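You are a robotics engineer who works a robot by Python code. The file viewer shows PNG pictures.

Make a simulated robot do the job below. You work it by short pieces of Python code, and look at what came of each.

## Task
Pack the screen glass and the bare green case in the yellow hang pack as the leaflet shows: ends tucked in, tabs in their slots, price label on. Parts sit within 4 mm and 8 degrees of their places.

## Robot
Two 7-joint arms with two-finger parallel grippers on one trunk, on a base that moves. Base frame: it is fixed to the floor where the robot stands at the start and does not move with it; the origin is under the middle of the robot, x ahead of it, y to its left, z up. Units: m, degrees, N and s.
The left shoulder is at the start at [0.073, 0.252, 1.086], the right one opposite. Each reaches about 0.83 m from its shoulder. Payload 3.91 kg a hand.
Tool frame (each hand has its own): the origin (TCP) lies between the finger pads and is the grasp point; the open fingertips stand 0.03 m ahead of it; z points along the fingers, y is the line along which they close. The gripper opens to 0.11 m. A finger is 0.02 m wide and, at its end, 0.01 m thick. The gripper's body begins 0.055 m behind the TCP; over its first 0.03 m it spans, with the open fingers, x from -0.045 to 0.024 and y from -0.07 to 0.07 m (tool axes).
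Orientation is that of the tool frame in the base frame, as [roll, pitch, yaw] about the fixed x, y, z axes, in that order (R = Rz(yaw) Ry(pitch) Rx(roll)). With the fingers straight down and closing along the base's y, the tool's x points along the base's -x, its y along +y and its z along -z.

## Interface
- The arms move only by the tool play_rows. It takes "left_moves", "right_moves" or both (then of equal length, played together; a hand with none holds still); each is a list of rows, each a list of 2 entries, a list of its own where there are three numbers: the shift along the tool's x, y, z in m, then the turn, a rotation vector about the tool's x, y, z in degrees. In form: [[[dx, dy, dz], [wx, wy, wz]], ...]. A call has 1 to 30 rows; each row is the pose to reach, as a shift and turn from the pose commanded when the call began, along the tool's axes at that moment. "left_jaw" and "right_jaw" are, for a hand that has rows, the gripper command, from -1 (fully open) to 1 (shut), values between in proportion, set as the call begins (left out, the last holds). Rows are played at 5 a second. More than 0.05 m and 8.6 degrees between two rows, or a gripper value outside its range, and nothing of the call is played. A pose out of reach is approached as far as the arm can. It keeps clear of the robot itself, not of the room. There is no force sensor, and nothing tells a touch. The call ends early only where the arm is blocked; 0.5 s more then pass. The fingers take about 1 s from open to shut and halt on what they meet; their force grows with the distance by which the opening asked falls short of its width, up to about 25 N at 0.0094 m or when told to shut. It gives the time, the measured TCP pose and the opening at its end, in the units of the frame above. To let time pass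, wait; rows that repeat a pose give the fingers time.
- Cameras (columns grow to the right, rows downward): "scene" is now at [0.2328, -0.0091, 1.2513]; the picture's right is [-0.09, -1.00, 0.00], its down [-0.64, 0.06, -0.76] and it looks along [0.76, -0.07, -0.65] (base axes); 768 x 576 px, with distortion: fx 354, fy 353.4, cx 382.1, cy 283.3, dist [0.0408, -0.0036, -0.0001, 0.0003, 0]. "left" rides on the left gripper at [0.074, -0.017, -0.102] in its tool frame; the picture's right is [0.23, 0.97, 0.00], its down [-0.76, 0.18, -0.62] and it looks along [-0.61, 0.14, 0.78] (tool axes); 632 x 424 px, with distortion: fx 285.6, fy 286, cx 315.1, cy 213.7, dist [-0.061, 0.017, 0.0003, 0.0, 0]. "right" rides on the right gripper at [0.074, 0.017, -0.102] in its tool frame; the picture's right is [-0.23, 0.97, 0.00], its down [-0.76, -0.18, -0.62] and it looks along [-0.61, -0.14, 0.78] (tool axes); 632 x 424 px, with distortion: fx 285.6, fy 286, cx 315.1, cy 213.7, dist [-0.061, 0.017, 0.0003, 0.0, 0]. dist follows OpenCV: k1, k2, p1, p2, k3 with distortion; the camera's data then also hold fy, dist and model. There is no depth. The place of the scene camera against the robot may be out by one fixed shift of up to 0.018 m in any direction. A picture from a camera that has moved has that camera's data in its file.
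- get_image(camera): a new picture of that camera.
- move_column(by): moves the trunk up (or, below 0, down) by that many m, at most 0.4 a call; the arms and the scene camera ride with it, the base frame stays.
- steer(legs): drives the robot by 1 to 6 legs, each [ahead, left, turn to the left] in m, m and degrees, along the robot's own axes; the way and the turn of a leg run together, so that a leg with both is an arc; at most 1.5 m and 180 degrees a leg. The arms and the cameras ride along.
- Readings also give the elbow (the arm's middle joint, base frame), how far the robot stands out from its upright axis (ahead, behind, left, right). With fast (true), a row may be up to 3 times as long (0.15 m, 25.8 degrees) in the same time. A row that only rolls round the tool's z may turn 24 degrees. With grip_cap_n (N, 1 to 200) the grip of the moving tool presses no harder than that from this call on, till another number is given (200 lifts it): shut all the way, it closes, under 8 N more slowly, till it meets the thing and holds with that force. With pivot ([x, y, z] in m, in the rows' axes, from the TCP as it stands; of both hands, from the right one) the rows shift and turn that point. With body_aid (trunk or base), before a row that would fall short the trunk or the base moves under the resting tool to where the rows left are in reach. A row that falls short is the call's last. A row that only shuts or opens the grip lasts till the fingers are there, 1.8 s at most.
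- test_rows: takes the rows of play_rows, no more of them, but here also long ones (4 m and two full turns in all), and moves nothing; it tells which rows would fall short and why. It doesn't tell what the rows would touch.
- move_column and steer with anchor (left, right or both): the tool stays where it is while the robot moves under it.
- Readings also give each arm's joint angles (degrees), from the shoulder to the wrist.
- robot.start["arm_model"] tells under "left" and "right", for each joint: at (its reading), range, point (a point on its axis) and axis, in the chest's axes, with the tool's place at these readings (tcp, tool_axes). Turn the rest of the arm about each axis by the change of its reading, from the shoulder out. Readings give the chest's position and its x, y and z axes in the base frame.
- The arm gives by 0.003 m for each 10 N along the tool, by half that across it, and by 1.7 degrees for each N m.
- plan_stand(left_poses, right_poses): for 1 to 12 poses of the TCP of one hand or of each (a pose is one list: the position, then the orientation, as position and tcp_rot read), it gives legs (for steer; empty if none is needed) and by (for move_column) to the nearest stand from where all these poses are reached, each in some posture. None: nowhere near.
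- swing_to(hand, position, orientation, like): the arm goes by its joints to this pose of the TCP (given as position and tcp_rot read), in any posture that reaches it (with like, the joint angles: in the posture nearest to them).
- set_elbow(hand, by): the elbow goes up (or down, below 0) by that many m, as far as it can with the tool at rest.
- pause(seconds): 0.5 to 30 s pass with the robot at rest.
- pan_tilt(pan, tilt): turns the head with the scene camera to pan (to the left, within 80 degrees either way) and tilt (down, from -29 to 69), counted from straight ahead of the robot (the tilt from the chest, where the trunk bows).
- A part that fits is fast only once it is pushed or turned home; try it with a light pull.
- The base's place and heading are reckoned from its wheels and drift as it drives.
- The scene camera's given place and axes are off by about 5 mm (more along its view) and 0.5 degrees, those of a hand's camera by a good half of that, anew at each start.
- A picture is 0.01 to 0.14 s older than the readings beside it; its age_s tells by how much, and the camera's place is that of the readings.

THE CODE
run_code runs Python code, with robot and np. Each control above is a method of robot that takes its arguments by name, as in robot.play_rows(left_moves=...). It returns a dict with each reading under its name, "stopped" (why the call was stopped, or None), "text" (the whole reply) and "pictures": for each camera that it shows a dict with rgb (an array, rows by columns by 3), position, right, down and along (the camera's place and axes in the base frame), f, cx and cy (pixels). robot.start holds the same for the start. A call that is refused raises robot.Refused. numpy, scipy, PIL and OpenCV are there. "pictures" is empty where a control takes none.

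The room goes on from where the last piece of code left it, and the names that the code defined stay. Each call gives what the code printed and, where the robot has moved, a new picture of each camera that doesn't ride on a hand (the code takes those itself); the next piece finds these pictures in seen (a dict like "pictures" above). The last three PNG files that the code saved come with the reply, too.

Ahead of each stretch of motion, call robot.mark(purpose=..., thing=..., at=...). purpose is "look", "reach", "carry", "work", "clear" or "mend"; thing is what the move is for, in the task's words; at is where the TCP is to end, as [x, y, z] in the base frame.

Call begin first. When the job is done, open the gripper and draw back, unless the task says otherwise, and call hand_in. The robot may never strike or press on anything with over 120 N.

Request:
begin()

```text
The code runs in /workdir/runs/start0.
time: 0.0
left_position: [0.3607, 0.0611, 1.1385]
left_tcp_rot: [180.0, 0.0, -180.0]
left_finger_gap: 0.1102
left_joint angles: [136.3, 18.6, -61.5, 108.7, -63.0, 115.2, -80.0]
left_elbow: [0.3831, 0.3369, 1.1863]
right_position: [0.3213, -0.2893, 1.1783]
right_tcp_rot: [-179.9, 0.1, -179.9]
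right_finger_gap: 0.11
right_joint angles: [31.0, 130.3, 37.4, 119.1, 142.6, -95.3, 45.7]
right_elbow: [0.0959, -0.4961, 1.3157]
trunk travel left (down, up): [-0.35, 0.164]
robot x, y, heading: [0.0032, 0.0026, 0.1]
stands out: [0.45, 0.306, 0.402, 0.574]
chest position: [0.0562, 0.0001, 1.096]
chest axes: [[0.8595, 0.0, -0.5112], [0.0, 1.0, 0.0], [0.5112, 0.0, 0.8595]]
head pan, tilt: [-5.2, 40.2]
at 0 s; pictures: scene
```

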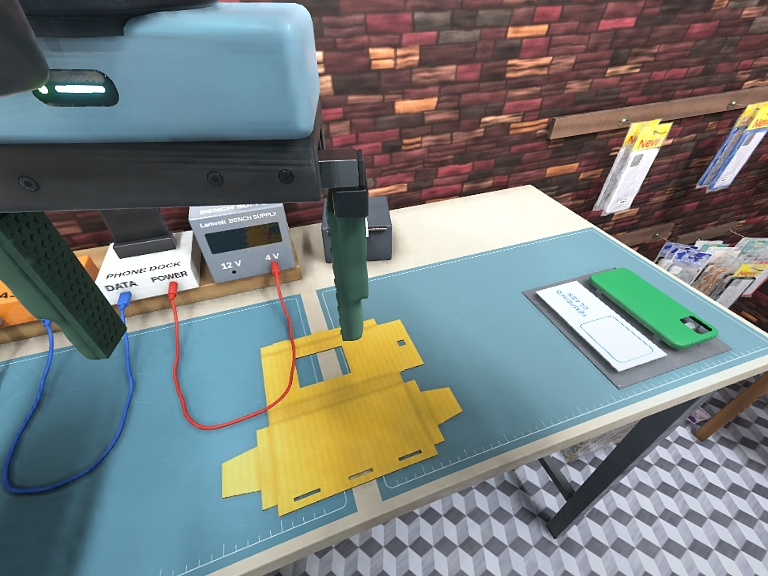

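```python
import numpy as np, cv2
from PIL import Image
print(robot.start.keys())
print({k:v for k,v in robot.start.items() if k not in('pictures',)})
def save(p,name,scale=1,crop=None):
    im=p['rgb'] if isinstance(p,dict) else p
    if crop: im=im[crop[1]:crop[3],crop[0]:crop[2]]
    if scale!=1: im=cv2.resize(im,None,fx=scale,fy=scale,interpolation=cv2.INTER_CUBIC)
    Image.fromarray(im).save(name)
r=robot.get_image(camera='left'); print(r.keys()); print(r['text'])
L=r['pictures']['left']; print({k:v for k,v in L.items() if k!='rgb'})
R=robot.get_image(camera='right')['pictures']['right']
S=robot.get_image(camera='scene')['pictures']['scene']
print({k:v for k,v in S.items() if k!='rgb'})
save(L,'l.png',2);save(R,'r.png',2);save(S,'s.png',2)
```

```text
dict_keys(['stopped', 'text', 'time', 'left_position', 'left_tcp_rot', 'left_finger_gap', 'left_joint angles', 'left_elbow', 'right_position', 'right_tcp_rot', 'right_finger_gap', 'right_joint angles', 'right_elbow', 'trunk travel left (down, up)', 'robot x, y, heading', 'stands out', 'chest position', 'chest axes', 'head pan, tilt', 'pictures', 'arm_model'])
{'stopped': None, 'text': 'time: 0.0\nleft_position: [0.3607, 0.0611, 1.1385]\nleft_tcp_rot: [180.0, 0.0, -180.0]\nleft_finger_gap: 0.1102\nleft_joint angles: [136.3, 18.6, -61.5, 108.7, -63.0, 115.2, -80.0]\nleft_elbow: [0.3831, 0.3369, 1.1863]\nright_position: [0.3213, -0.2893, 1.1783]\nright_tcp_rot: [-179.9, 0.1, -179.9]\nright_finger_gap: 0.11\nright_joint angles: [31.0, 130.3, 37.4, 119.1, 142.6, -95.3, 45.7]\nright_elbow: [0.0959, -0.4961, 1.3157]\ntrunk travel left (down, up): [-0.35, 0.164]\nrobot x, y, heading: [0.0032, 0.0026, 0.1]\nstands out: [0.45, 0.306, 0.402, 0.574]\nchest position: [0.0562, 0.0001, 1.096]\nchest axes: [[0.8595, 0.0, -0.5112], [0.0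, 1.0, 0.0], [0.5112, 0.0, 0.8595]]\nhead pan, tilt: [-5.2, 40.2]', 'time': 0.0, 'left_position': [0.3607, 0.0611, 1.1385], 'left_tcp_rot': [180.0, 0.0, -180.0], 'left_finger_gap': 0.1102, 'left_joint angles': [136.3, 18.6, -61.5, 108.7, -63.0, 115.2, -80.0], 'left_elbow': [0.3831, 0.3369, 1.1863], 'right_position': [0.3213, -0.2893, 1.1783], 'right_tcp_rot': [-179.9, 0.1, -179.9], 'right_finger_gap': 0.11, 'right_joint angles': [31.0, 130.3, 37.4, 119.1, 142.6, -95.3, 45.7], 'right_elbow': [0.0959, -0.4961, 1.3157], 'trunk travel left (down, up)': [-0.35, 0.164], 'robot x, y, heading': [0.0032, 0.0026, 0.1], 'stands out': [0.45, 0.306, 0.402, 0.574], 'chest position': [0.0562, 0.0001, 1.096], 'chest axes': [[0.8595, 0.0, -0.5112], [0.0, 1.0, 0.0], [0.5112, 0.0, 0.8595]], 'head pan, tilt': [-5.2, 40.2], 'arm_model': {'left': {'at': [136.27, 18.64, -61.51, 108.65, -63.0, 115.16, -80.02], 'range': [[-66.0, 170.0], [-23.0, 147.0], [-147.0, 147.0], [2.0, 144.0], [-164.0, 164.0], [-115.0, 115.0], [-172.0, 172.0]], 'point': [[0.02, 0.182, 0.0], [0.02, 0.252, 0.0], [0.0854, 0.2839, 0.0684], [0.2335, 0.3334, 0.2438], [0.216, 0.2469, 0.2965], [0.1425, 0.0607, 0.3562], [0.1706, 0.0607, 0.309]], 'axis': [[0.0, -1.0, 0.0], [-0.7226, 0.0, 0.6913], [-0.655, -0.3196, -0.6847], [0.7405, -0.452, -0.4974], [0.352, 0.8913, -0.2858], [0.8463, -0.1727, 0.504], [-0.5116, 0.0006, 0.8593]], 'slides': [False, False, False, False, False, False, False], 'tcp': [0.2397, 0.0606, 0.193], 'tool_axes': [[-0.8593, -0.0006, -0.5116], [-0.0002, 1.0, -0.0008], [0.5116, -0.0006, -0.8593]]}, 'right': {'at': [31.02, 130.31, 37.35, 119.09, 142.6, -95.3, 45.75], 'range': [[-66.0, 170.0], [-23.0, 147.0], [-147.0, 147.0], [2.0, 144.0], [-164.0, 164.0], [-115.0, 115.0], [-172.0, 172.0]], 'point': [[0.02, -0.182, 0.0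], [0.02, -0.252, 0.0], [-0.0133, -0.3281, 0.0554], [-0.0776, -0.494, 0.2087], [-0.0259, -0.4381, 0.2777], [0.0887, -0.289, 0.3686], [0.1169, -0.2891, 0.3214]], 'axis': [[0.0, -1.0, 0.0], [-0.857, 0.0, -0.5153], [-0.3333, -0.7626, 0.5544], [-0.8323, 0.5142, 0.2069], [0.5491, 0.7137, 0.4349], [0.6151, -0.6974, 0.3679], [0.5127, -0.0007, -0.8586]], 'slides': [False, False, False, False, False, False, False], 'tcp': [0.1862, -0.2892, 0.2055], 'tool_axes': [[-0.8586, -0.0006, -0.5127], [-0.0002, 1.0, -0.0009], [0.5127, -0.0007, -0.8586]]}}}
dict_keys(['stopped', 'text', 'taken', 'pictures'])
taken
{'position': array([0.2872, 0.0429, 1.2419]), 'right': array([-0.228 ,  0.9737, -0.0022]), 'down': array([0.7608, 0.1795, 0.6237]), 'along': array([ 0.6077,  0.1405, -0.7817]), 'f': 285.6, 'cx': 315.1, 'cy': 213.7, 'fy': 286.0, 'dist': array([-0.061 ,  0.017 ,  0.0003,  0.    ,  0.    ]), 'model': 'radial', 'age_s': 0.038}
{'position': array([ 0.2328, -0.0091,  1.2513]), 'right': array([-0.09  , -0.9959,  0.    ]), 'down': array([-0.643 ,  0.0581, -0.7637]), 'along': array([ 0.7606, -0.0687, -0.6456]), 'f': 354.0, 'cx': 382.1, 'cy': 283.3, 'fy': 353.4, 'dist': array([ 0.0408, -0.0036, -0.0001,  0.0003,  0.    ]), 'model': 'radial', 'age_s': 0.048}
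at 0 s; pictures: l.png, r.png, s.png
```

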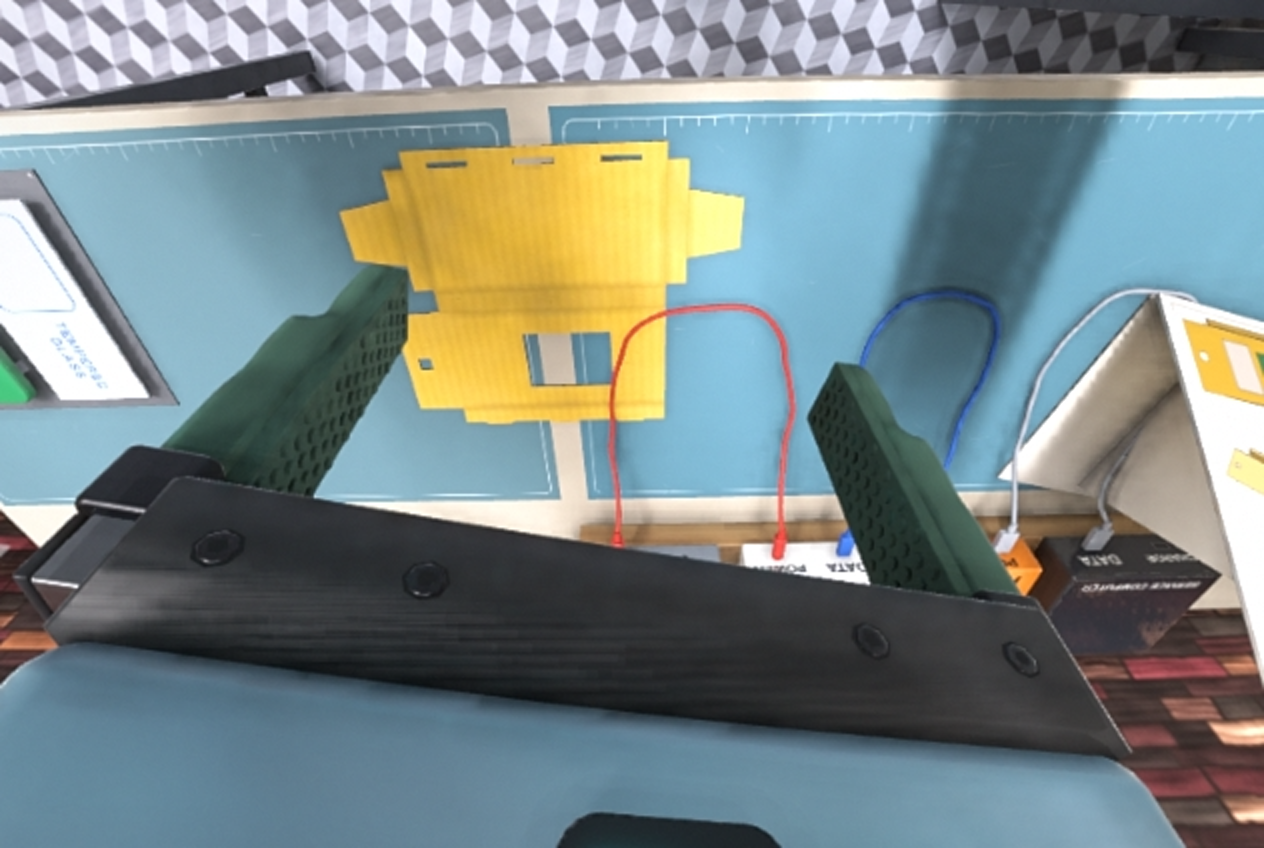

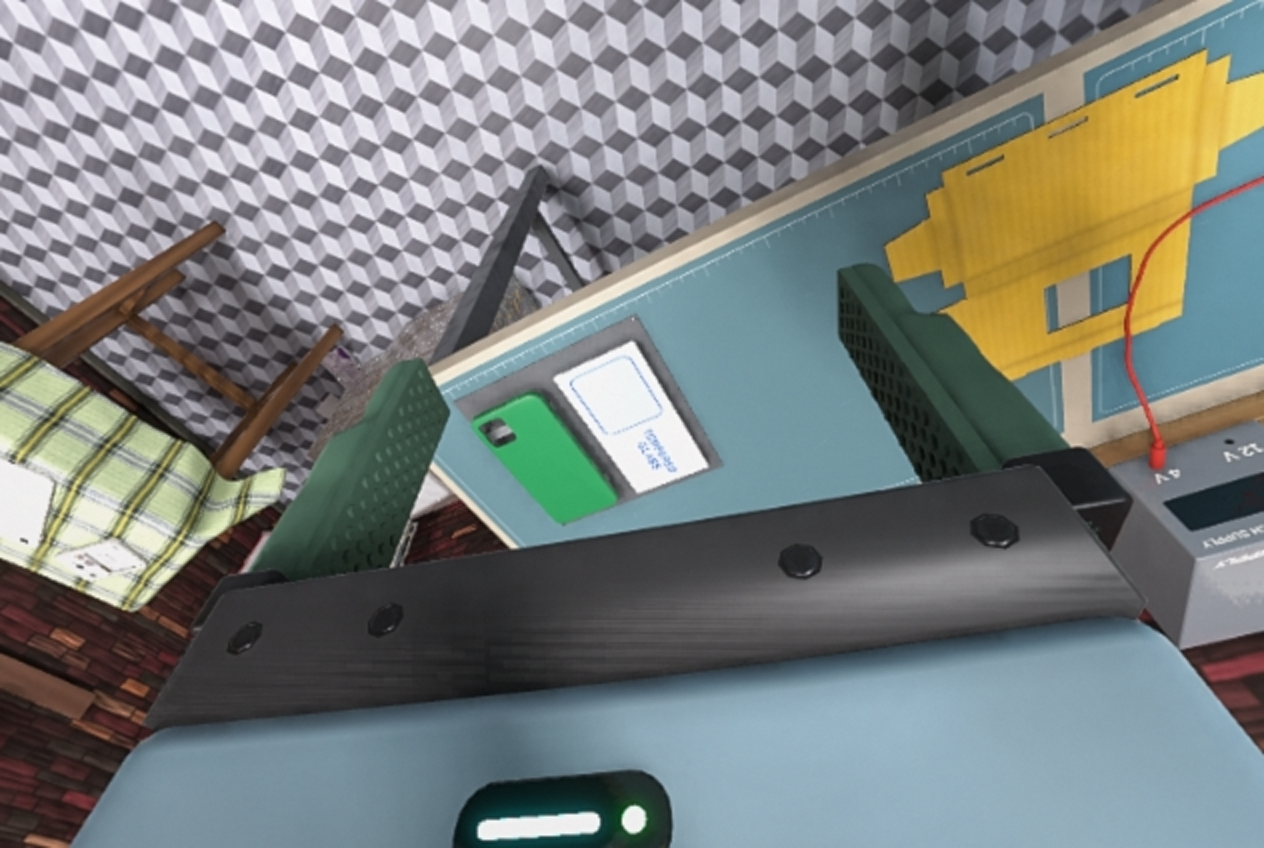

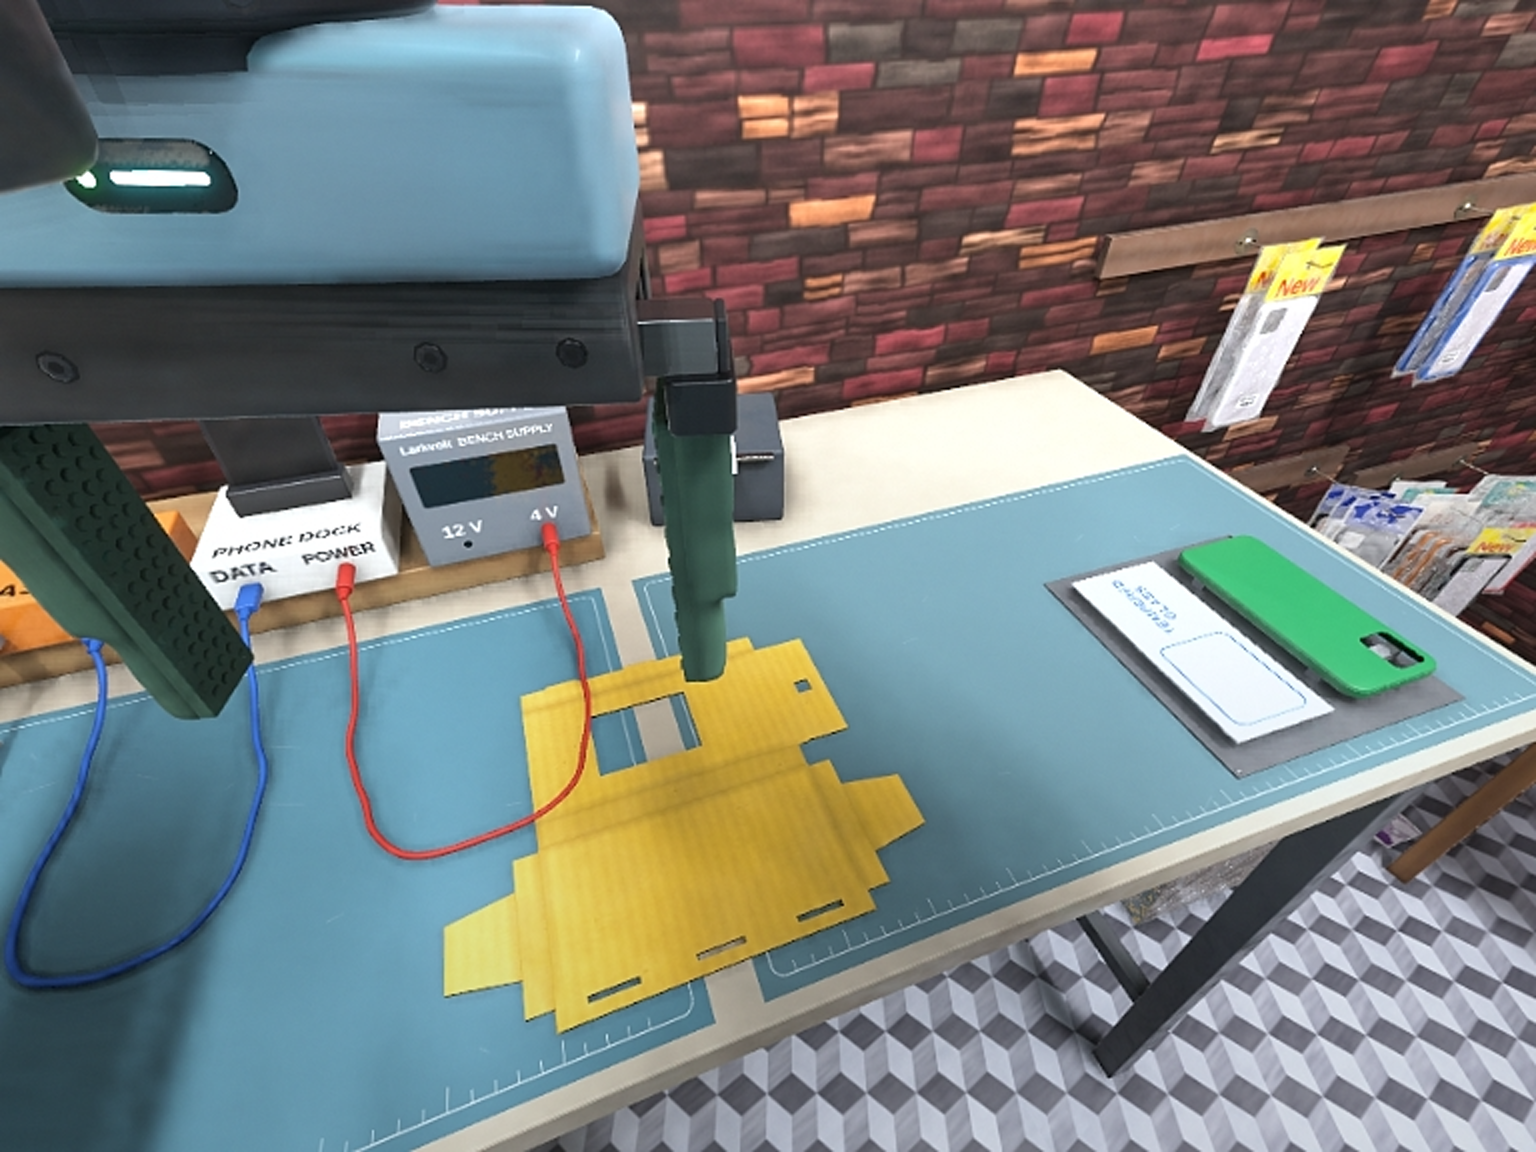

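```python
from scipy.spatial.transform import Rotation as Rot
def K(p): return np.array([[p['f'],0,p['cx']],[0,p.get('fy',p['f']),p['cy']],[0,0,1.]])
def Rc(p): return np.array([p['right'],p['down'],p['along']],float).T
def ray(p,uv):
    n=cv2.undistortPoints(np.array(uv,float).reshape(-1,1,2),K(p),np.array(p['dist'],float)).reshape(-1,2)
    d=np.c_[n,np.ones(len(n))]@Rc(p).T
    return d/np.linalg.norm(d,axis=1,keepdims=True)
def onz(p,uv,z):
    d=ray(p,uv); o=np.array(p['position'],float)
    return o+d*((z-o[2])/d[:,2])[:,None]
def proj(p,X):
    X=np.array(X,float).reshape(-1,3)
    c=(X-np.array(p['position']))@Rc(p)
    uv,_=cv2.projectPoints(c,np.zeros(3),np.zeros(3),K(p),np.array(p['dist'],float))
    return uv.reshape(-1,2)
def tri(*obs):
    A=np.zeros((3,3));b=np.zeros(3)
    for p,uv in obs:
        d=ray(p,[uv])[0];M=np.eye(3)-np.outer(d,d);A+=M;b+=M@np.array(p['position'])
    X=np.linalg.solve(A,b)
    e=[np.linalg.norm(np.cross(X-np.array(p['position']),ray(p,[uv])[0])) for p,uv in obs]
    return X,np.round(e,4)
np.set_printoptions(precision=4,suppress=True,linewidth=150)
h=lambda *a: np.array(a)/2-0.25
print(tri((S,h(558,1033)),(L,h(667,142)),(R,h(1205,49))))
print(tri((S,h(876,909)),(L,h(400,152)),(R,h(943,168))))
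print(tri((S,h(924,824)),(L,h(340,211)),(R,h(885,245))))
print(tri((S,h(521,695)),(L,h(664,417)),(R,h(1181,315))))
print(tri((S,h(1045,583)),(L,h(178,404)),(R,h(722,464))))
print(tri((S,h(1240,777)),(L,h(35,170)),(R,h(636,314))))
S0,L0,R0=S,L,R
print(onz(L,[h(1002,476),h(1160,292)],0.87))
```

```text
(array([0.3593, 0.0806, 0.8574]), array([0.0023, 0.0016, 0.0018]))
(array([ 0.3996, -0.0817,  0.8618]), array([0.0033, 0.0027, 0.0035]))
(array([ 0.4463, -0.1209,  0.8623]), array([0.0023, 0.002 , 0.0018]))
(array([0.5648, 0.1333, 0.8615]), array([0.0041, 0.0024, 0.0036]))
(array([ 0.6412, -0.2709,  0.8654]), array([0.005 , 0.0034, 0.0046]))
(array([ 0.4598, -0.3175,  0.8654]), array([0.0045, 0.0039, 0.0022]))
[[0.5529 0.453  0.87  ]
 [0.3653 0.4547 0.87  ]]
at 0 s; pictures: none, as the robot has not moved
```

```python
robot.mark(purpose='look',thing='leaflet',at=[0.3607,0.0611,1.1385])
r=robot.pan_tilt(pan=62,tilt=35)
print(r['text'])
S=robot.get_image(camera='scene')['pictures']['scene']; S1=S
print({k:v for k,v in S.items() if k!='rgb'})
save(S,'s.png',2)
```

```text
time: 1.8
left_position: [0.3607, 0.0611, 1.1385]
left_tcp_rot: [180.0, 0.0, -180.0]
left_finger_gap: 0.1102
left_joint angles: [136.3, 18.6, -61.5, 108.6, -63.0, 115.2, -80.0]
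left_elbow: [0.3831, 0.3369, 1.1863]
right_position: [0.3213, -0.2893, 1.1783]
right_tcp_rot: [-179.9, 0.1, -179.9]
right_finger_gap: 0.11
right_joint angles: [31.0, 130.3, 37.4, 119.1, 142.6, -95.3, 45.7]
right_elbow: [0.0959, -0.4961, 1.3157]
trunk travel left (down, up): [-0.35, 0.164]
robot x, y, heading: [0.0032, 0.0026, 0.1]
stands out: [0.45, 0.306, 0.402, 0.574]
chest position: [0.0562, 0.0001, 1.096]
chest axes: [[0.8595, 0.0, -0.5112], [0.0, 1.0, 0.0], [0.5112, 0.0, 0.8595]]
head pan, tilt: [60.3, 35.2]
{'position': array([0.1842, 0.0917, 1.2604]), 'right': array([ 0.8686, -0.4955,  0.    ]), 'down': array([-0.2854, -0.5004, -0.8174]), 'along': array([ 0.405 ,  0.71  , -0.5761]), 'f': 354.0, 'cx': 382.1, 'cy': 283.3, 'fy': 353.4, 'dist': array([ 0.0408, -0.0036, -0.0001,  0.0003,  0.    ]), 'model': 'radial', 'age_s': 0.042}
at 2 s; pictures: scene, s.png
```

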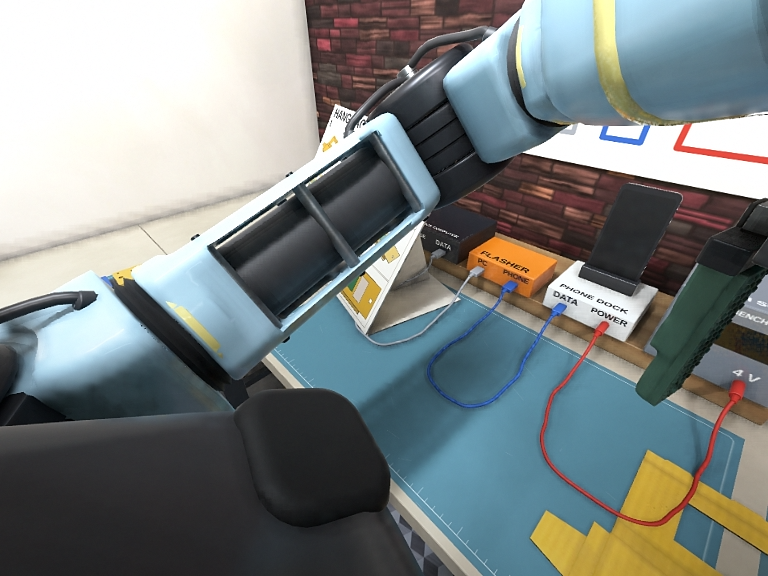

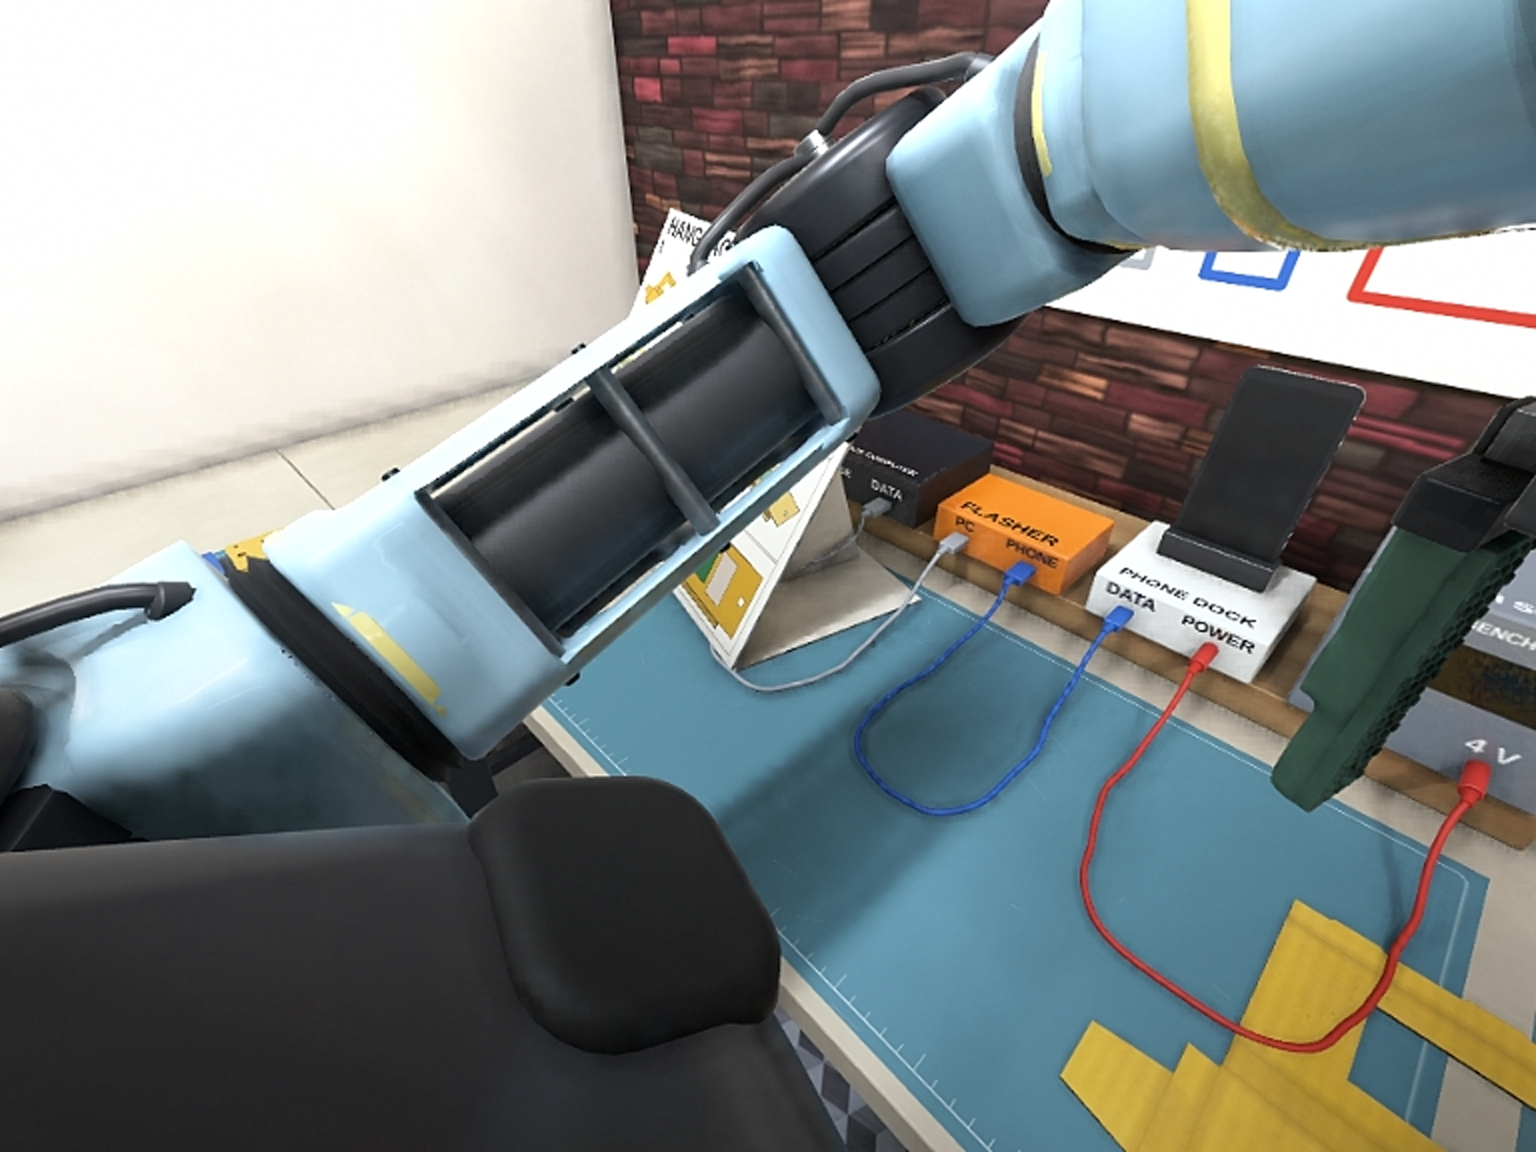

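```python
from scipy.spatial.transform import Slerp
st=dict(robot.start); 
def upd(r):
    for k,v in r.items():
        if k not in('pictures','text'): st[k]=v
    return r
upd(r)
def pose(hand):
    return np.array(st[hand+'_position'],float), Rot.from_euler('xyz',st[hand+'_tcp_rot'],degrees=True).as_matrix()
cmd={h_:pose(h_) for h_ in('left','right')}
cmd['left']=(cmd['left'][0],np.diag([-1.,1,-1]))
def rel(P0,P):
    p0,R0_=P0;p,R_=P
    return [list(map(float,R0_.T@(p-p0))),list(map(float,Rot.from_matrix(R0_.T@R_).as_rotvec(degrees=True)))]
def interp(P0,P1,n):
    s=Slerp([0,1],Rot.from_matrix([P0[1],P1[1]]))
    return [(P0[0]+(P1[0]-P0[0])*t,s(t).as_matrix()) for t in np.arange(1,n+1)/n]
def Rz(a): return Rot.from_euler('z',a,degrees=True).as_matrix()
def Ry(a): return Rot.from_euler('y',a,degrees=True).as_matrix()
def Rx(a): return Rot.from_euler('x',a,degrees=True).as_matrix()
DOWN=np.diag([-1.,1,-1])
camoff={'left':np.array([0.074,-0.017,-0.102]),'right':np.array([0.074,0.017,-0.102])}
# top corner of the leaflet, bottom corners
print(tri((S1,h(733,667)),(L0,h(1160,292))), tri((S1,h(921,600)),(L0,h(1002,476))))
for z in (1.05,1.1,1.15): print(onz(S1,[h(670,208)],z))
print('cable',tri((S0,h(545,540)),(L0,h(617,540)),(S1,h(1475,780))))
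def lookpose(hand,c,target,roll=0):
    v=np.array(target)-np.array(c); 
    yaw=np.degrees(np.arctan2(v[1],v[0])); dn=np.degrees(np.arctan2(-v[2],np.hypot(v[0],v[1])))
    R_=Rz(yaw)@Ry(-(90-dn-18))@DOWN@Rz(roll)
    return np.array(c)-R_@camoff[hand],R_
for c in [(0.19,0.36,1.2),(0.2,0.42,1.22),(0.2,0.5,1.22),(0.22,0.32,1.15),(0.15,0.5,1.15)]:
    P=lookpose('left',c,(0.39,0.56,0.99))
    t=robot.test_rows(left_moves=[rel(cmd['left'],q) for q in interp(cmd['left'],P,10)])
    print(c,P[0],t['text'])
```

```text
(array([0.3683, 0.4657, 0.8646]), array([0.0036, 0.0036])) (array([0.5598, 0.4635, 0.8628]), array([0.0018, 0.0018]))
[[0.736  1.3994 1.05  ]]
[[0.6049 1.0886 1.1   ]]
[[0.4738 0.7779 1.15  ]]
cable (array([0.6858, 0.1248, 0.9049]), array([0.0027, 0.0064, 0.0055]))
(0.19, 0.36, 1.2) [0.2624 0.4565 1.1597] left hand would fall short: row 7, 8, 9, 10 (row 7: joint 1, 6 at its end (1 is at the shoulder); short by 0.039 m and 5.0 degrees; another posture of the arm reaches the last pose; with body_aid the robot looks for a place from which the rows are in reach)
(0.2, 0.42, 1.22) [0.2809 0.5007 1.1642] left hand would fall short: row 7, 8, 9, 10 (row 7: joint 1, 6 at its end (1 is at the shoulder); short by 0.045 m and 5.0 degrees; another posture of the arm reaches the last pose; with body_aid the robot looks for a place from which the rows are in reach)
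(0.2, 0.5, 1.22) [0.2977 0.5487 1.1548] left hand would fall short: row 7, 8, 9, 10 (row 7: joint 1, 6 at its end (1 is at the shoulder); short by 0.038 m and 2.0 degrees; another posture of the arm reaches the last pose; with body_aid the robot looks for a place from which the rows are in reach)
(0.22, 0.32, 1.15) [0.2777 0.4309 1.1268] left hand would fall short: row 7, 8, 9, 10 (row 7: joint 1, 6 at its end (1 is at the shoulder); short by 0.025 m and 5.0 degrees; the last pose is in reach with the trunk moved by -0.05 m; with body_aid the robot looks for a place from which the rows are in reach)
(0.15, 0.5, 1.15) [0.264  0.546  1.1175] every row is in reach
at 2 s; pictures: scene
```

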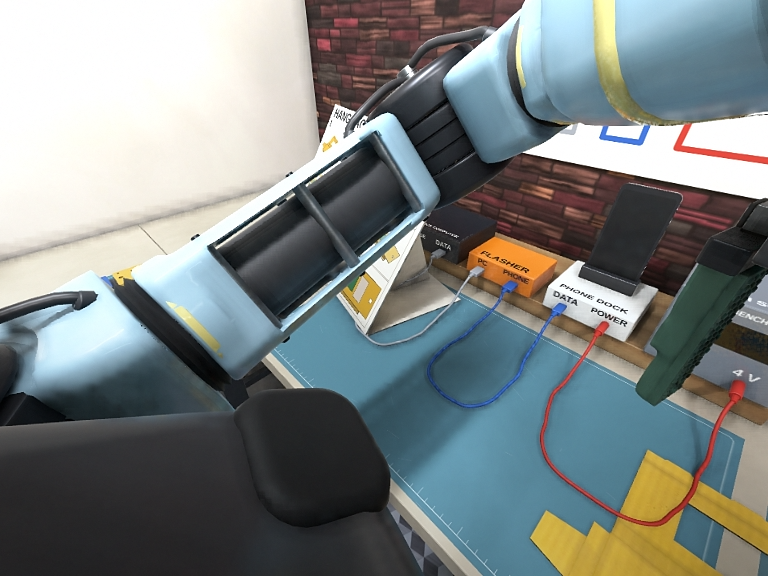

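```python
tgt=(0.416,0.61,1.0)
corners=np.array([[0.368,0.465,0.862],[0.368,0.76,0.862],[0.464,0.76,1.15],[0.464,0.465,1.15]])
def campic(hand,P):
    p,R_=P; s=1 if hand=='left' else -1
    if hand=='left': ref=L0; R0_=Rot.from_euler('xyz',robot.start['left_tcp_rot'],degrees=True).as_matrix()
    else: ref=R0; R0_=Rot.from_euler('xyz',robot.start['right_tcp_rot'],degrees=True).as_matrix()
    M=R_@R0_.T@Rc(ref)
    d={k:v for k,v in ref.items() if k!='rgb'}
    d.update(position=p+R_@camoff[hand],right=M[:,0],down=M[:,1],along=M[:,2]); return d
for c in [(0.12,0.55,1.15),(0.1,0.55,1.12),(0.12,0.5,1.15),(0.13,0.58,1.15),(0.1,0.6,1.12)]:
    P=lookpose('left',c,tgt)
    t=robot.test_rows(left_moves=[rel(cmd['left'],q) for q in interp(cmd['left'],P,12)])
    print(c,P[0],t['text']); print(proj(campic('left',P),corners).round().tolist())
```

```text
(0.12, 0.55, 1.15) [0.2388 0.5914 1.1315] every row is in reach
[[181.0, -113.0], [443.0, 24.0], [369.0, 256.0], [127.0, 214.0]]
(0.1, 0.55, 1.12) [0.2205 0.5902 1.1145] left hand would fall short: row 12 (row 12: joint 1, 7 at its end (1 is at the shoulder); short by 0.013 m and 1.0 degrees; another posture of the arm reaches the last pose; with body_aid the robot looks for a place from which the rows are in reach)
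[[176.0, -118.0], [448.0, 18.0], [366.0, 247.0], [138.0, 211.0]]
(0.12, 0.5, 1.15) [0.2312 0.5595 1.1337] left hand would fall short: row 8, 9 (row 8: joint 1, 4, 6 at its end (1 is at the shoulder); short by 0.021 m and 2.0 degrees; another posture of the arm reaches the last pose; with body_aid the robot looks for a place from which the rows are in reach)
[[194.0, -128.0], [429.0, 39.0], [353.0, 248.0], [122.0, 208.0]]
(0.13, 0.58, 1.15) [0.2518 0.6099 1.129 ] left hand would fall short: row 12 (row 12: joint 7 at its end (1 is at the shoulder); short by 0.031 m and 2.0 degrees; another posture of the arm reaches the last pose; with body_aid the robot looks for a place from which the rows are in reach)
[[174.0, -106.0], [453.0, 13.0], [380.0, 263.0], [128.0, 221.0]]
(0.1, 0.6, 1.12) [0.2253 0.621  1.1138] left hand would fall short: row 11, 12 (row 11: joint 1, 7 at its end (1 is at the shoulder); short by 0.025 m and 2.0 degrees; another posture of the arm reaches the last pose; with body_aid the robot looks for a place from which the rows are in reach)
[[171.0, -97.0], [459.0, 1.0], [379.0, 253.0], [149.0, 214.0]]
at 2 s; pictures: scene
```

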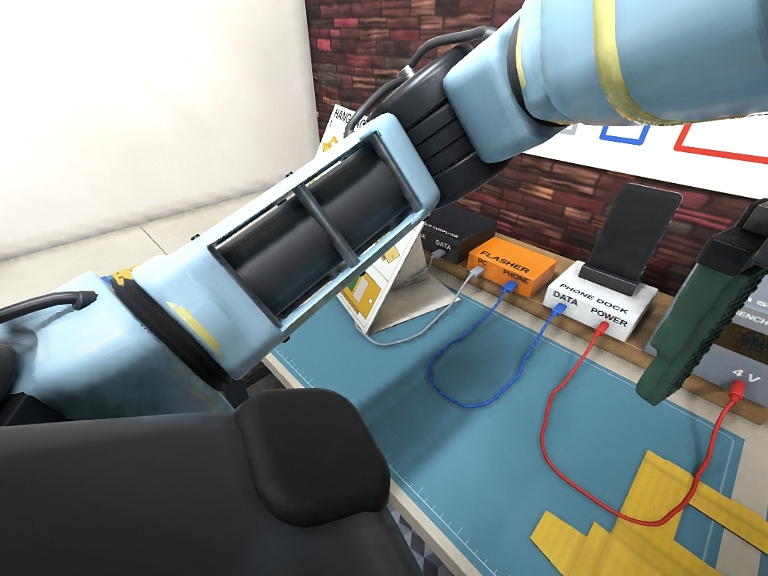

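```python
def nrows(P0,P1,v=0.04,w=7.5):
    d=np.linalg.norm(P1[0]-P0[0]); a=np.degrees(Rot.from_matrix(P0[1].T@P1[1]).magnitude())
    return max(1,int(np.ceil(d/v-1e-6)),int(np.ceil(a/w-1e-6)))
def path(hand,*wps,v=0.04,w=7.5,start=None):
    out=[];cur=cmd[hand] if start is None else start
    for P in wps:
        out+=interp(cur,P,nrows(cur,P,v,w));cur=P
    return out
def play(left=None,right=None,lj=None,rj=None,quiet=False,**kw):
    n=max(len(left or []),len(right or []))
    a=dict(kw)
    for h_,ps,j in(('left',left,lj),('right',right,rj)):
        if ps is None and j is not None: ps=[cmd[h_]]
        if ps is not None:
            n=max(n,1)
            ps=list(ps)+[ps[-1]]*(n-len(ps))
            a[h_+'_moves']=[rel(cmd[h_],q) for q in ps]
            if j is not None: a[h_+'_jaw']=j
    r=upd(robot.play_rows(**a))
    for h_,ps in(('left',left),('right',right)):
        if ps is not None:
            cmd[h_]=ps[-1]
            p,R_=pose(h_)
            if not quiet: print(h_,'pos',p,'err mm',((p-ps[-1][0])*1000).round(1),'rot err',Rot.from_matrix(R_@ps[-1][1].T).as_rotvec(degrees=True).round(1),'gap',st[h_+'_finger_gap'],'q',st[h_+'_joint angles'])
    if r['stopped']: print('STOPPED',r['stopped']); print(r['text'])
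    return r
def test(left=None,right=None):
    a={}
    n=max(len(left or []),len(right or []))
    for h_,ps in(('left',left),('right',right)):
        if ps: a[h_+'_moves']=[rel(cmd[h_],q) for q in list(ps)+[ps[-1]]*(n-len(ps))]
    return robot.test_rows(**a)['text']
def pic(c): return robot.get_image(camera=c)['pictures'][c]
P=lookpose('left',(0.12,0.55,1.15),tgt)
ps=interp(cmd['left'],P,12)
robot.mark(purpose='look',thing='leaflet',at=P[0].tolist())
r=play(left=ps[:10]); print(r['pictures'].keys())
LA=pic('left'); save(LA['rgb'][::-1,::-1],'l.png',2)
```

```text
left pos [0.2596 0.5031 1.1332] err mm [0.5 0.1 0.5] rot err [ 0.1  0.2 -0.1] gap 0.1102 q [139.2, 117.0, -53.0, 132.9, -76.1, 100.8, -153.7]
dict_keys([])
at 4 s; pictures: scene, l.png
```

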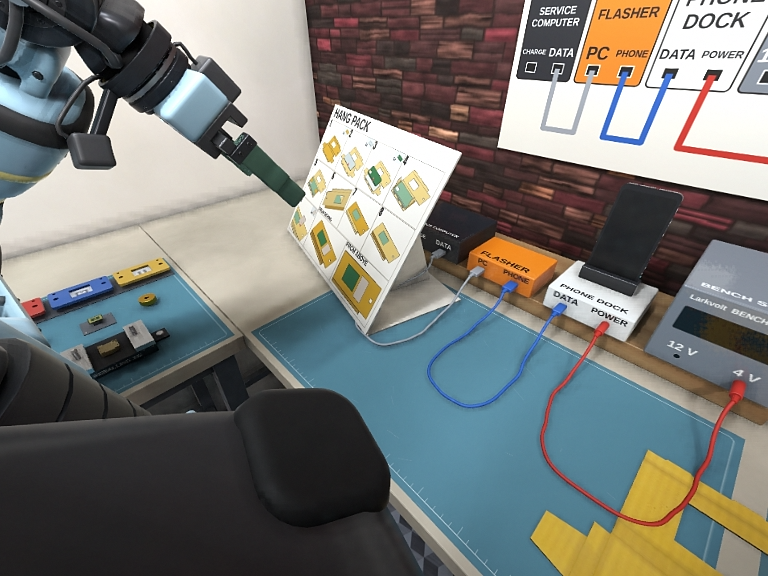

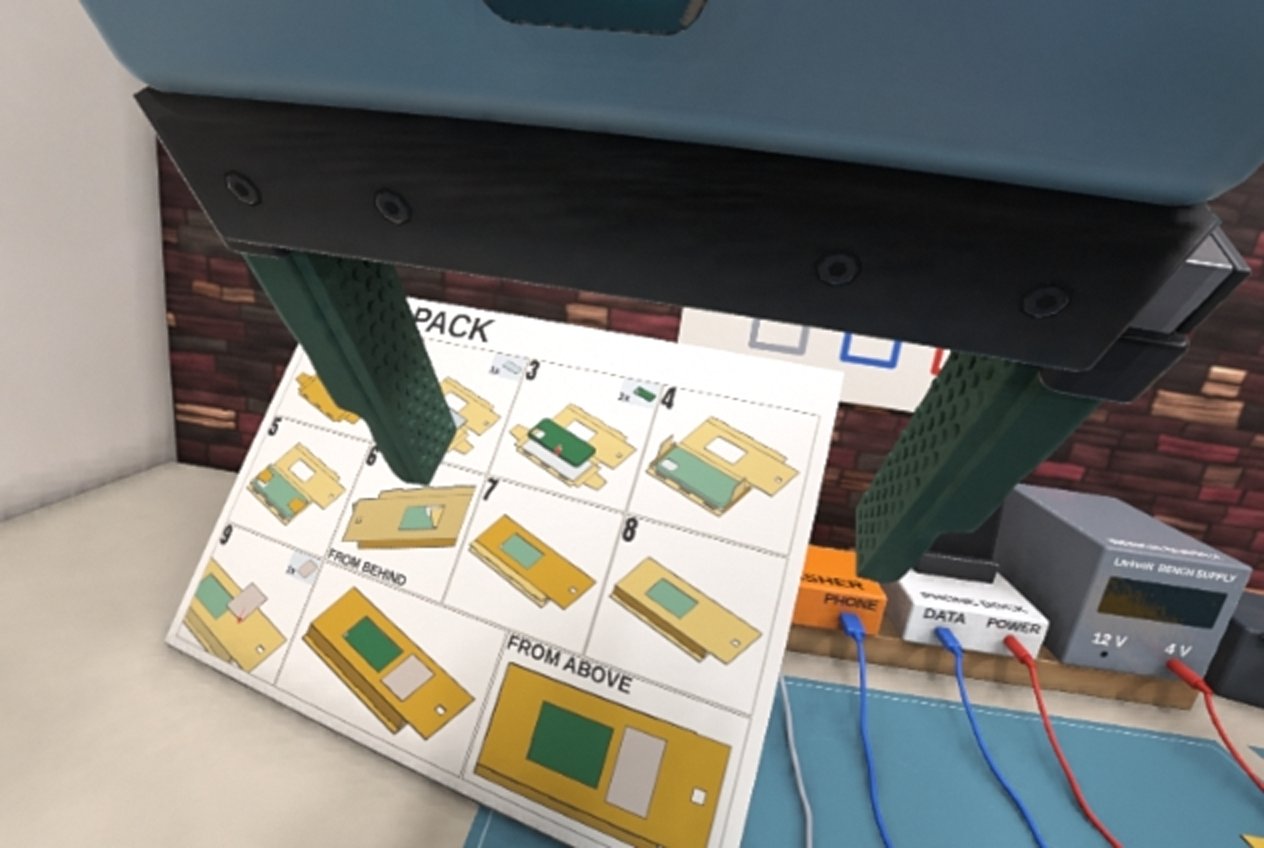

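```python
def avgpic(c,n=6):
    ps_=[pic(c) for _ in range(n)]
    p=dict(ps_[-1]); p['rgb']=np.mean([q['rgb'] for q in ps_],0).astype(np.float32); return p
def u8(a): return np.clip(a,0,255).astype(np.uint8)
def rectify(p,o,ex,ey,W,H,res):
    xs=(np.arange(int(W/res))+.5)*res; ys=(np.arange(int(H/res))+.5)*res
    X=np.array(o)[None,None]+xs[None,:,None]*np.array(ex)+ys[:,None,None]*np.array(ey)
    c=(X.reshape(-1,3)-np.array(p['position']))@Rc(p)
    x=c[:,0]/c[:,2];y=c[:,1]/c[:,2];r2=x*x+y*y;k1,k2,p1,p2,k3=p['dist']
    f=1+k1*r2+k2*r2*r2
    u=(x*f+2*p1*x*y+p2*(r2+2*x*x))*p['f']+p['cx'];v=(y*f+p1*(r2+2*y*y)+2*p2*x*y)*p['fy']+p['cy']
    bad=(c[:,2]<=0)|(r2>4); u[bad]=-10
    return u8(cv2.remap(p['rgb'].astype(np.float32),u.reshape(len(ys),-1).astype(np.float32),v.reshape(len(ys),-1).astype(np.float32),cv2.INTER_CUBIC))
LA=avgpic('left'); S2=avgpic('scene')
f2=lambda u,v:(631-(u/2-.25),423-(v/2-.25))
tr,e=tri((LA,f2(843,373)),(S2,(462,152))); print(tr,e)
bl,e=tri((LA,f2(166,642)),(S2,(288,229))); print(bl,e)
br=np.array([0.3683,0.4657,0.8646])
ex=(br-bl)/np.linalg.norm(br-bl); ey=(br-tr); H=np.linalg.norm(ey); ey/=H; W=np.linalg.norm(br-bl); print(W,H,ex,ey)
lo=tr-ex*W; lex,ley,lW,lH=ex,ey,W,H
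save(rectify(LA,lo,ex,ey,W,H,0.00025),'l.png')
save(rectify(S2,lo,ex,ey,W,H,0.00025),'s.png')
```

```text
[0.511  0.4546 1.13  ] [0.0027 0.0027]
[0.3688 0.8752 0.8718] [0.0039 0.0039]
0.4095737412134573 0.301543426622252 [-0.0012 -0.9998 -0.0175] [-0.4731  0.0367 -0.8803]
at 4 s; pictures: l.png, s.png
```

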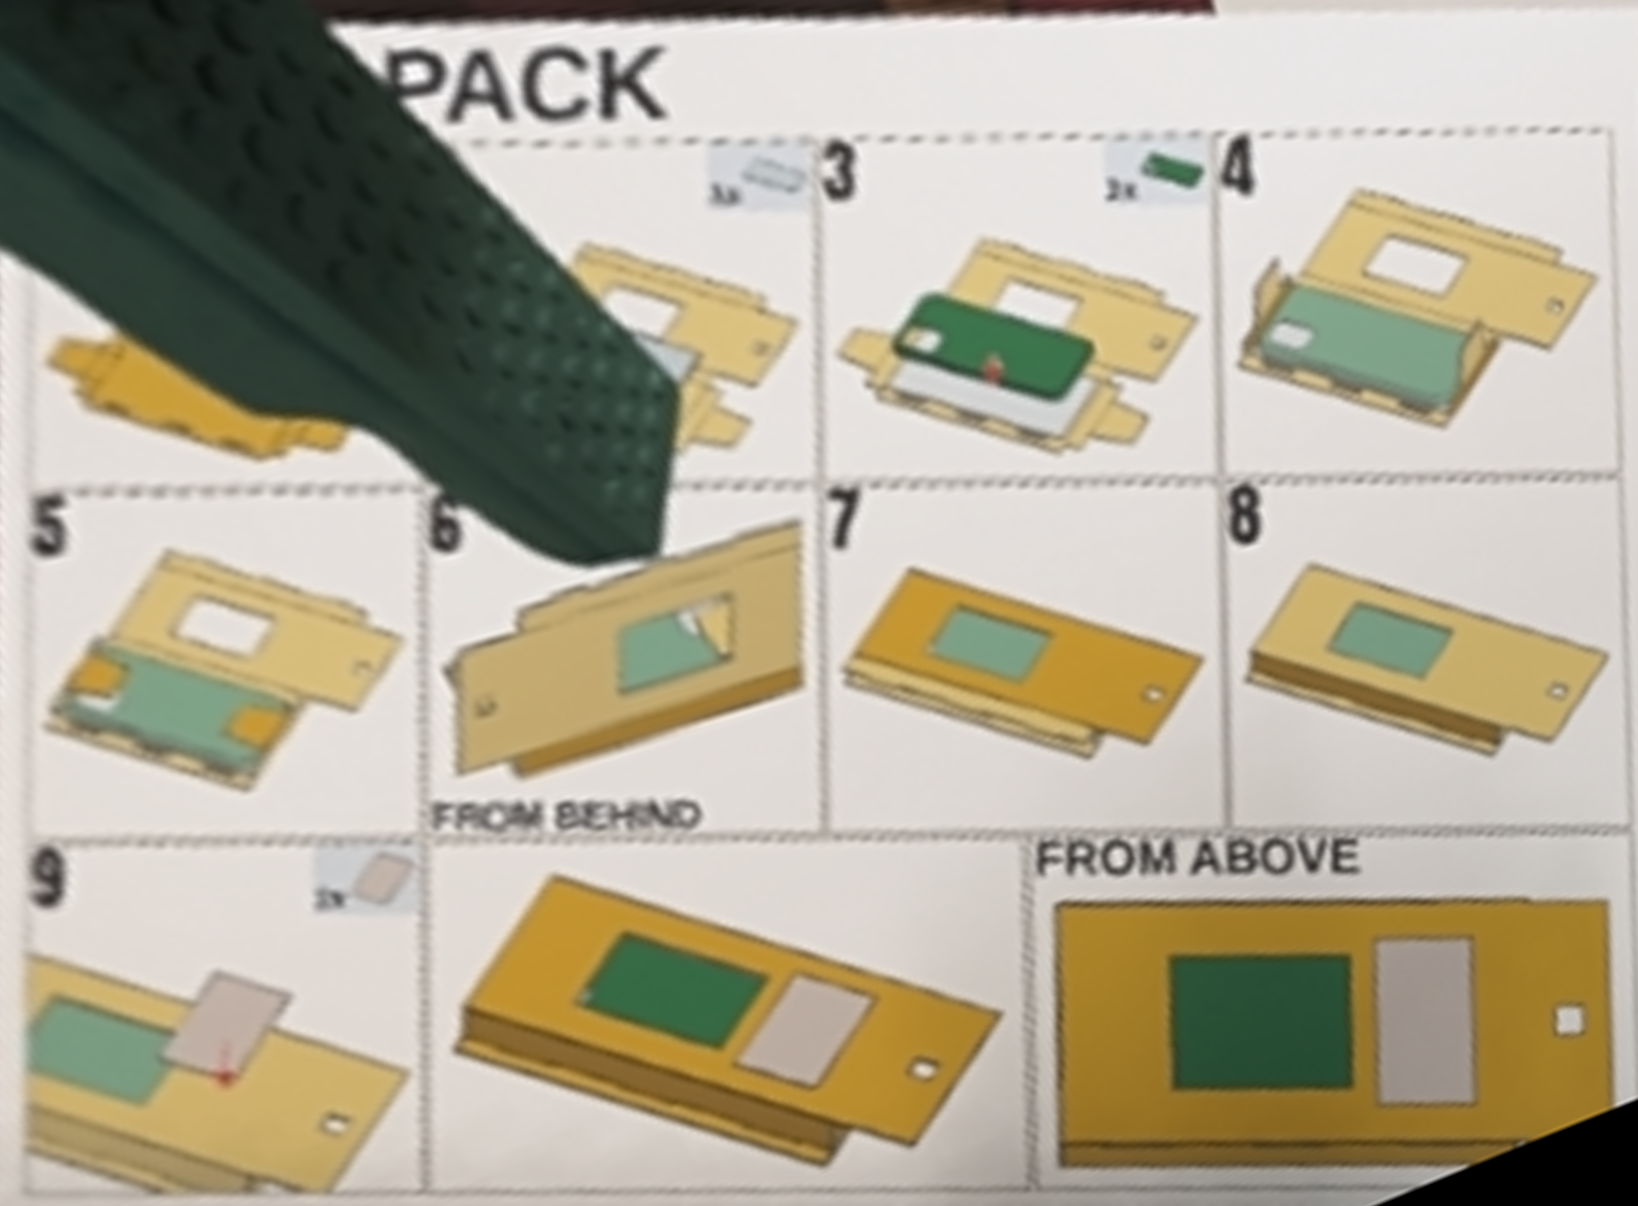

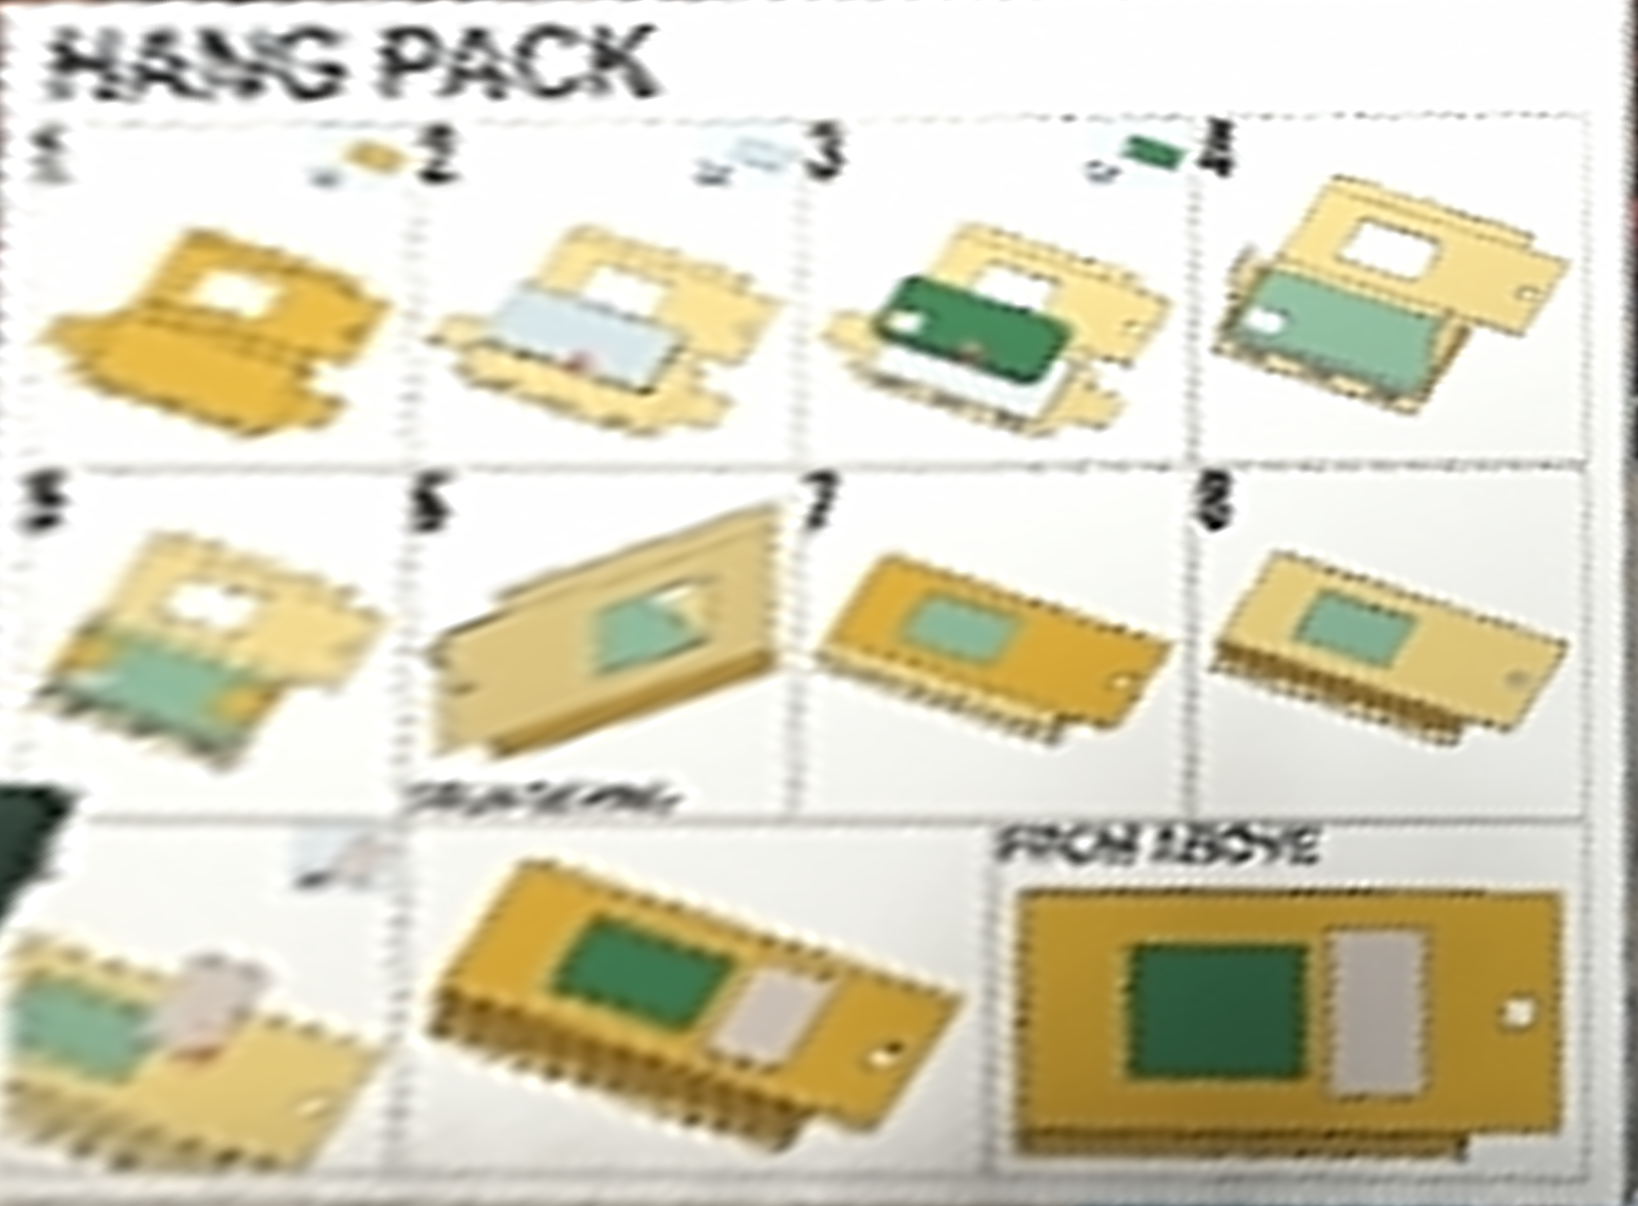

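```python
robot.mark(purpose='look',thing='yellow hang pack',at=cmd['left'][0].tolist())
r=upd(robot.pan_tilt(pan=-8,tilt=50))
S3=avgpic('scene'); print({k:v for k,v in S3.items() if k!='rgb'})
save(u8(S3['rgb']),'s.png',2)
def topview(p,x0,x1,y0,y1,z,res):  # x up, y left
    return rectify(p,(x1,y1,z),(0,-1,0),(-1,0,0),y1-y0,x1-x0,res)
save(topview(S3,0.33,0.63,-0.15,0.2,0.862,0.00025),'t.png')
a=pic('scene')['rgb'].astype(float);b=pic('scene')['rgb'].astype(float);print(np.abs(a-b).mean())
```

```text
{'position': array([ 0.2219, -0.0127,  1.2348]), 'right': array([-0.1394, -0.9902,  0.    ]), 'down': array([-0.758 ,  0.1067, -0.6434]), 'along': array([ 0.6371, -0.0897, -0.7655]), 'f': 354.0, 'cx': 382.1, 'cy': 283.3, 'fy': 353.4, 'dist': array([ 0.0408, -0.0036, -0.0001,  0.0003,  0.    ]), 'model': 'radial', 'age_s': 0.032}
0.7899448724440586
at 6 s; pictures: scene, s.png, t.png
```

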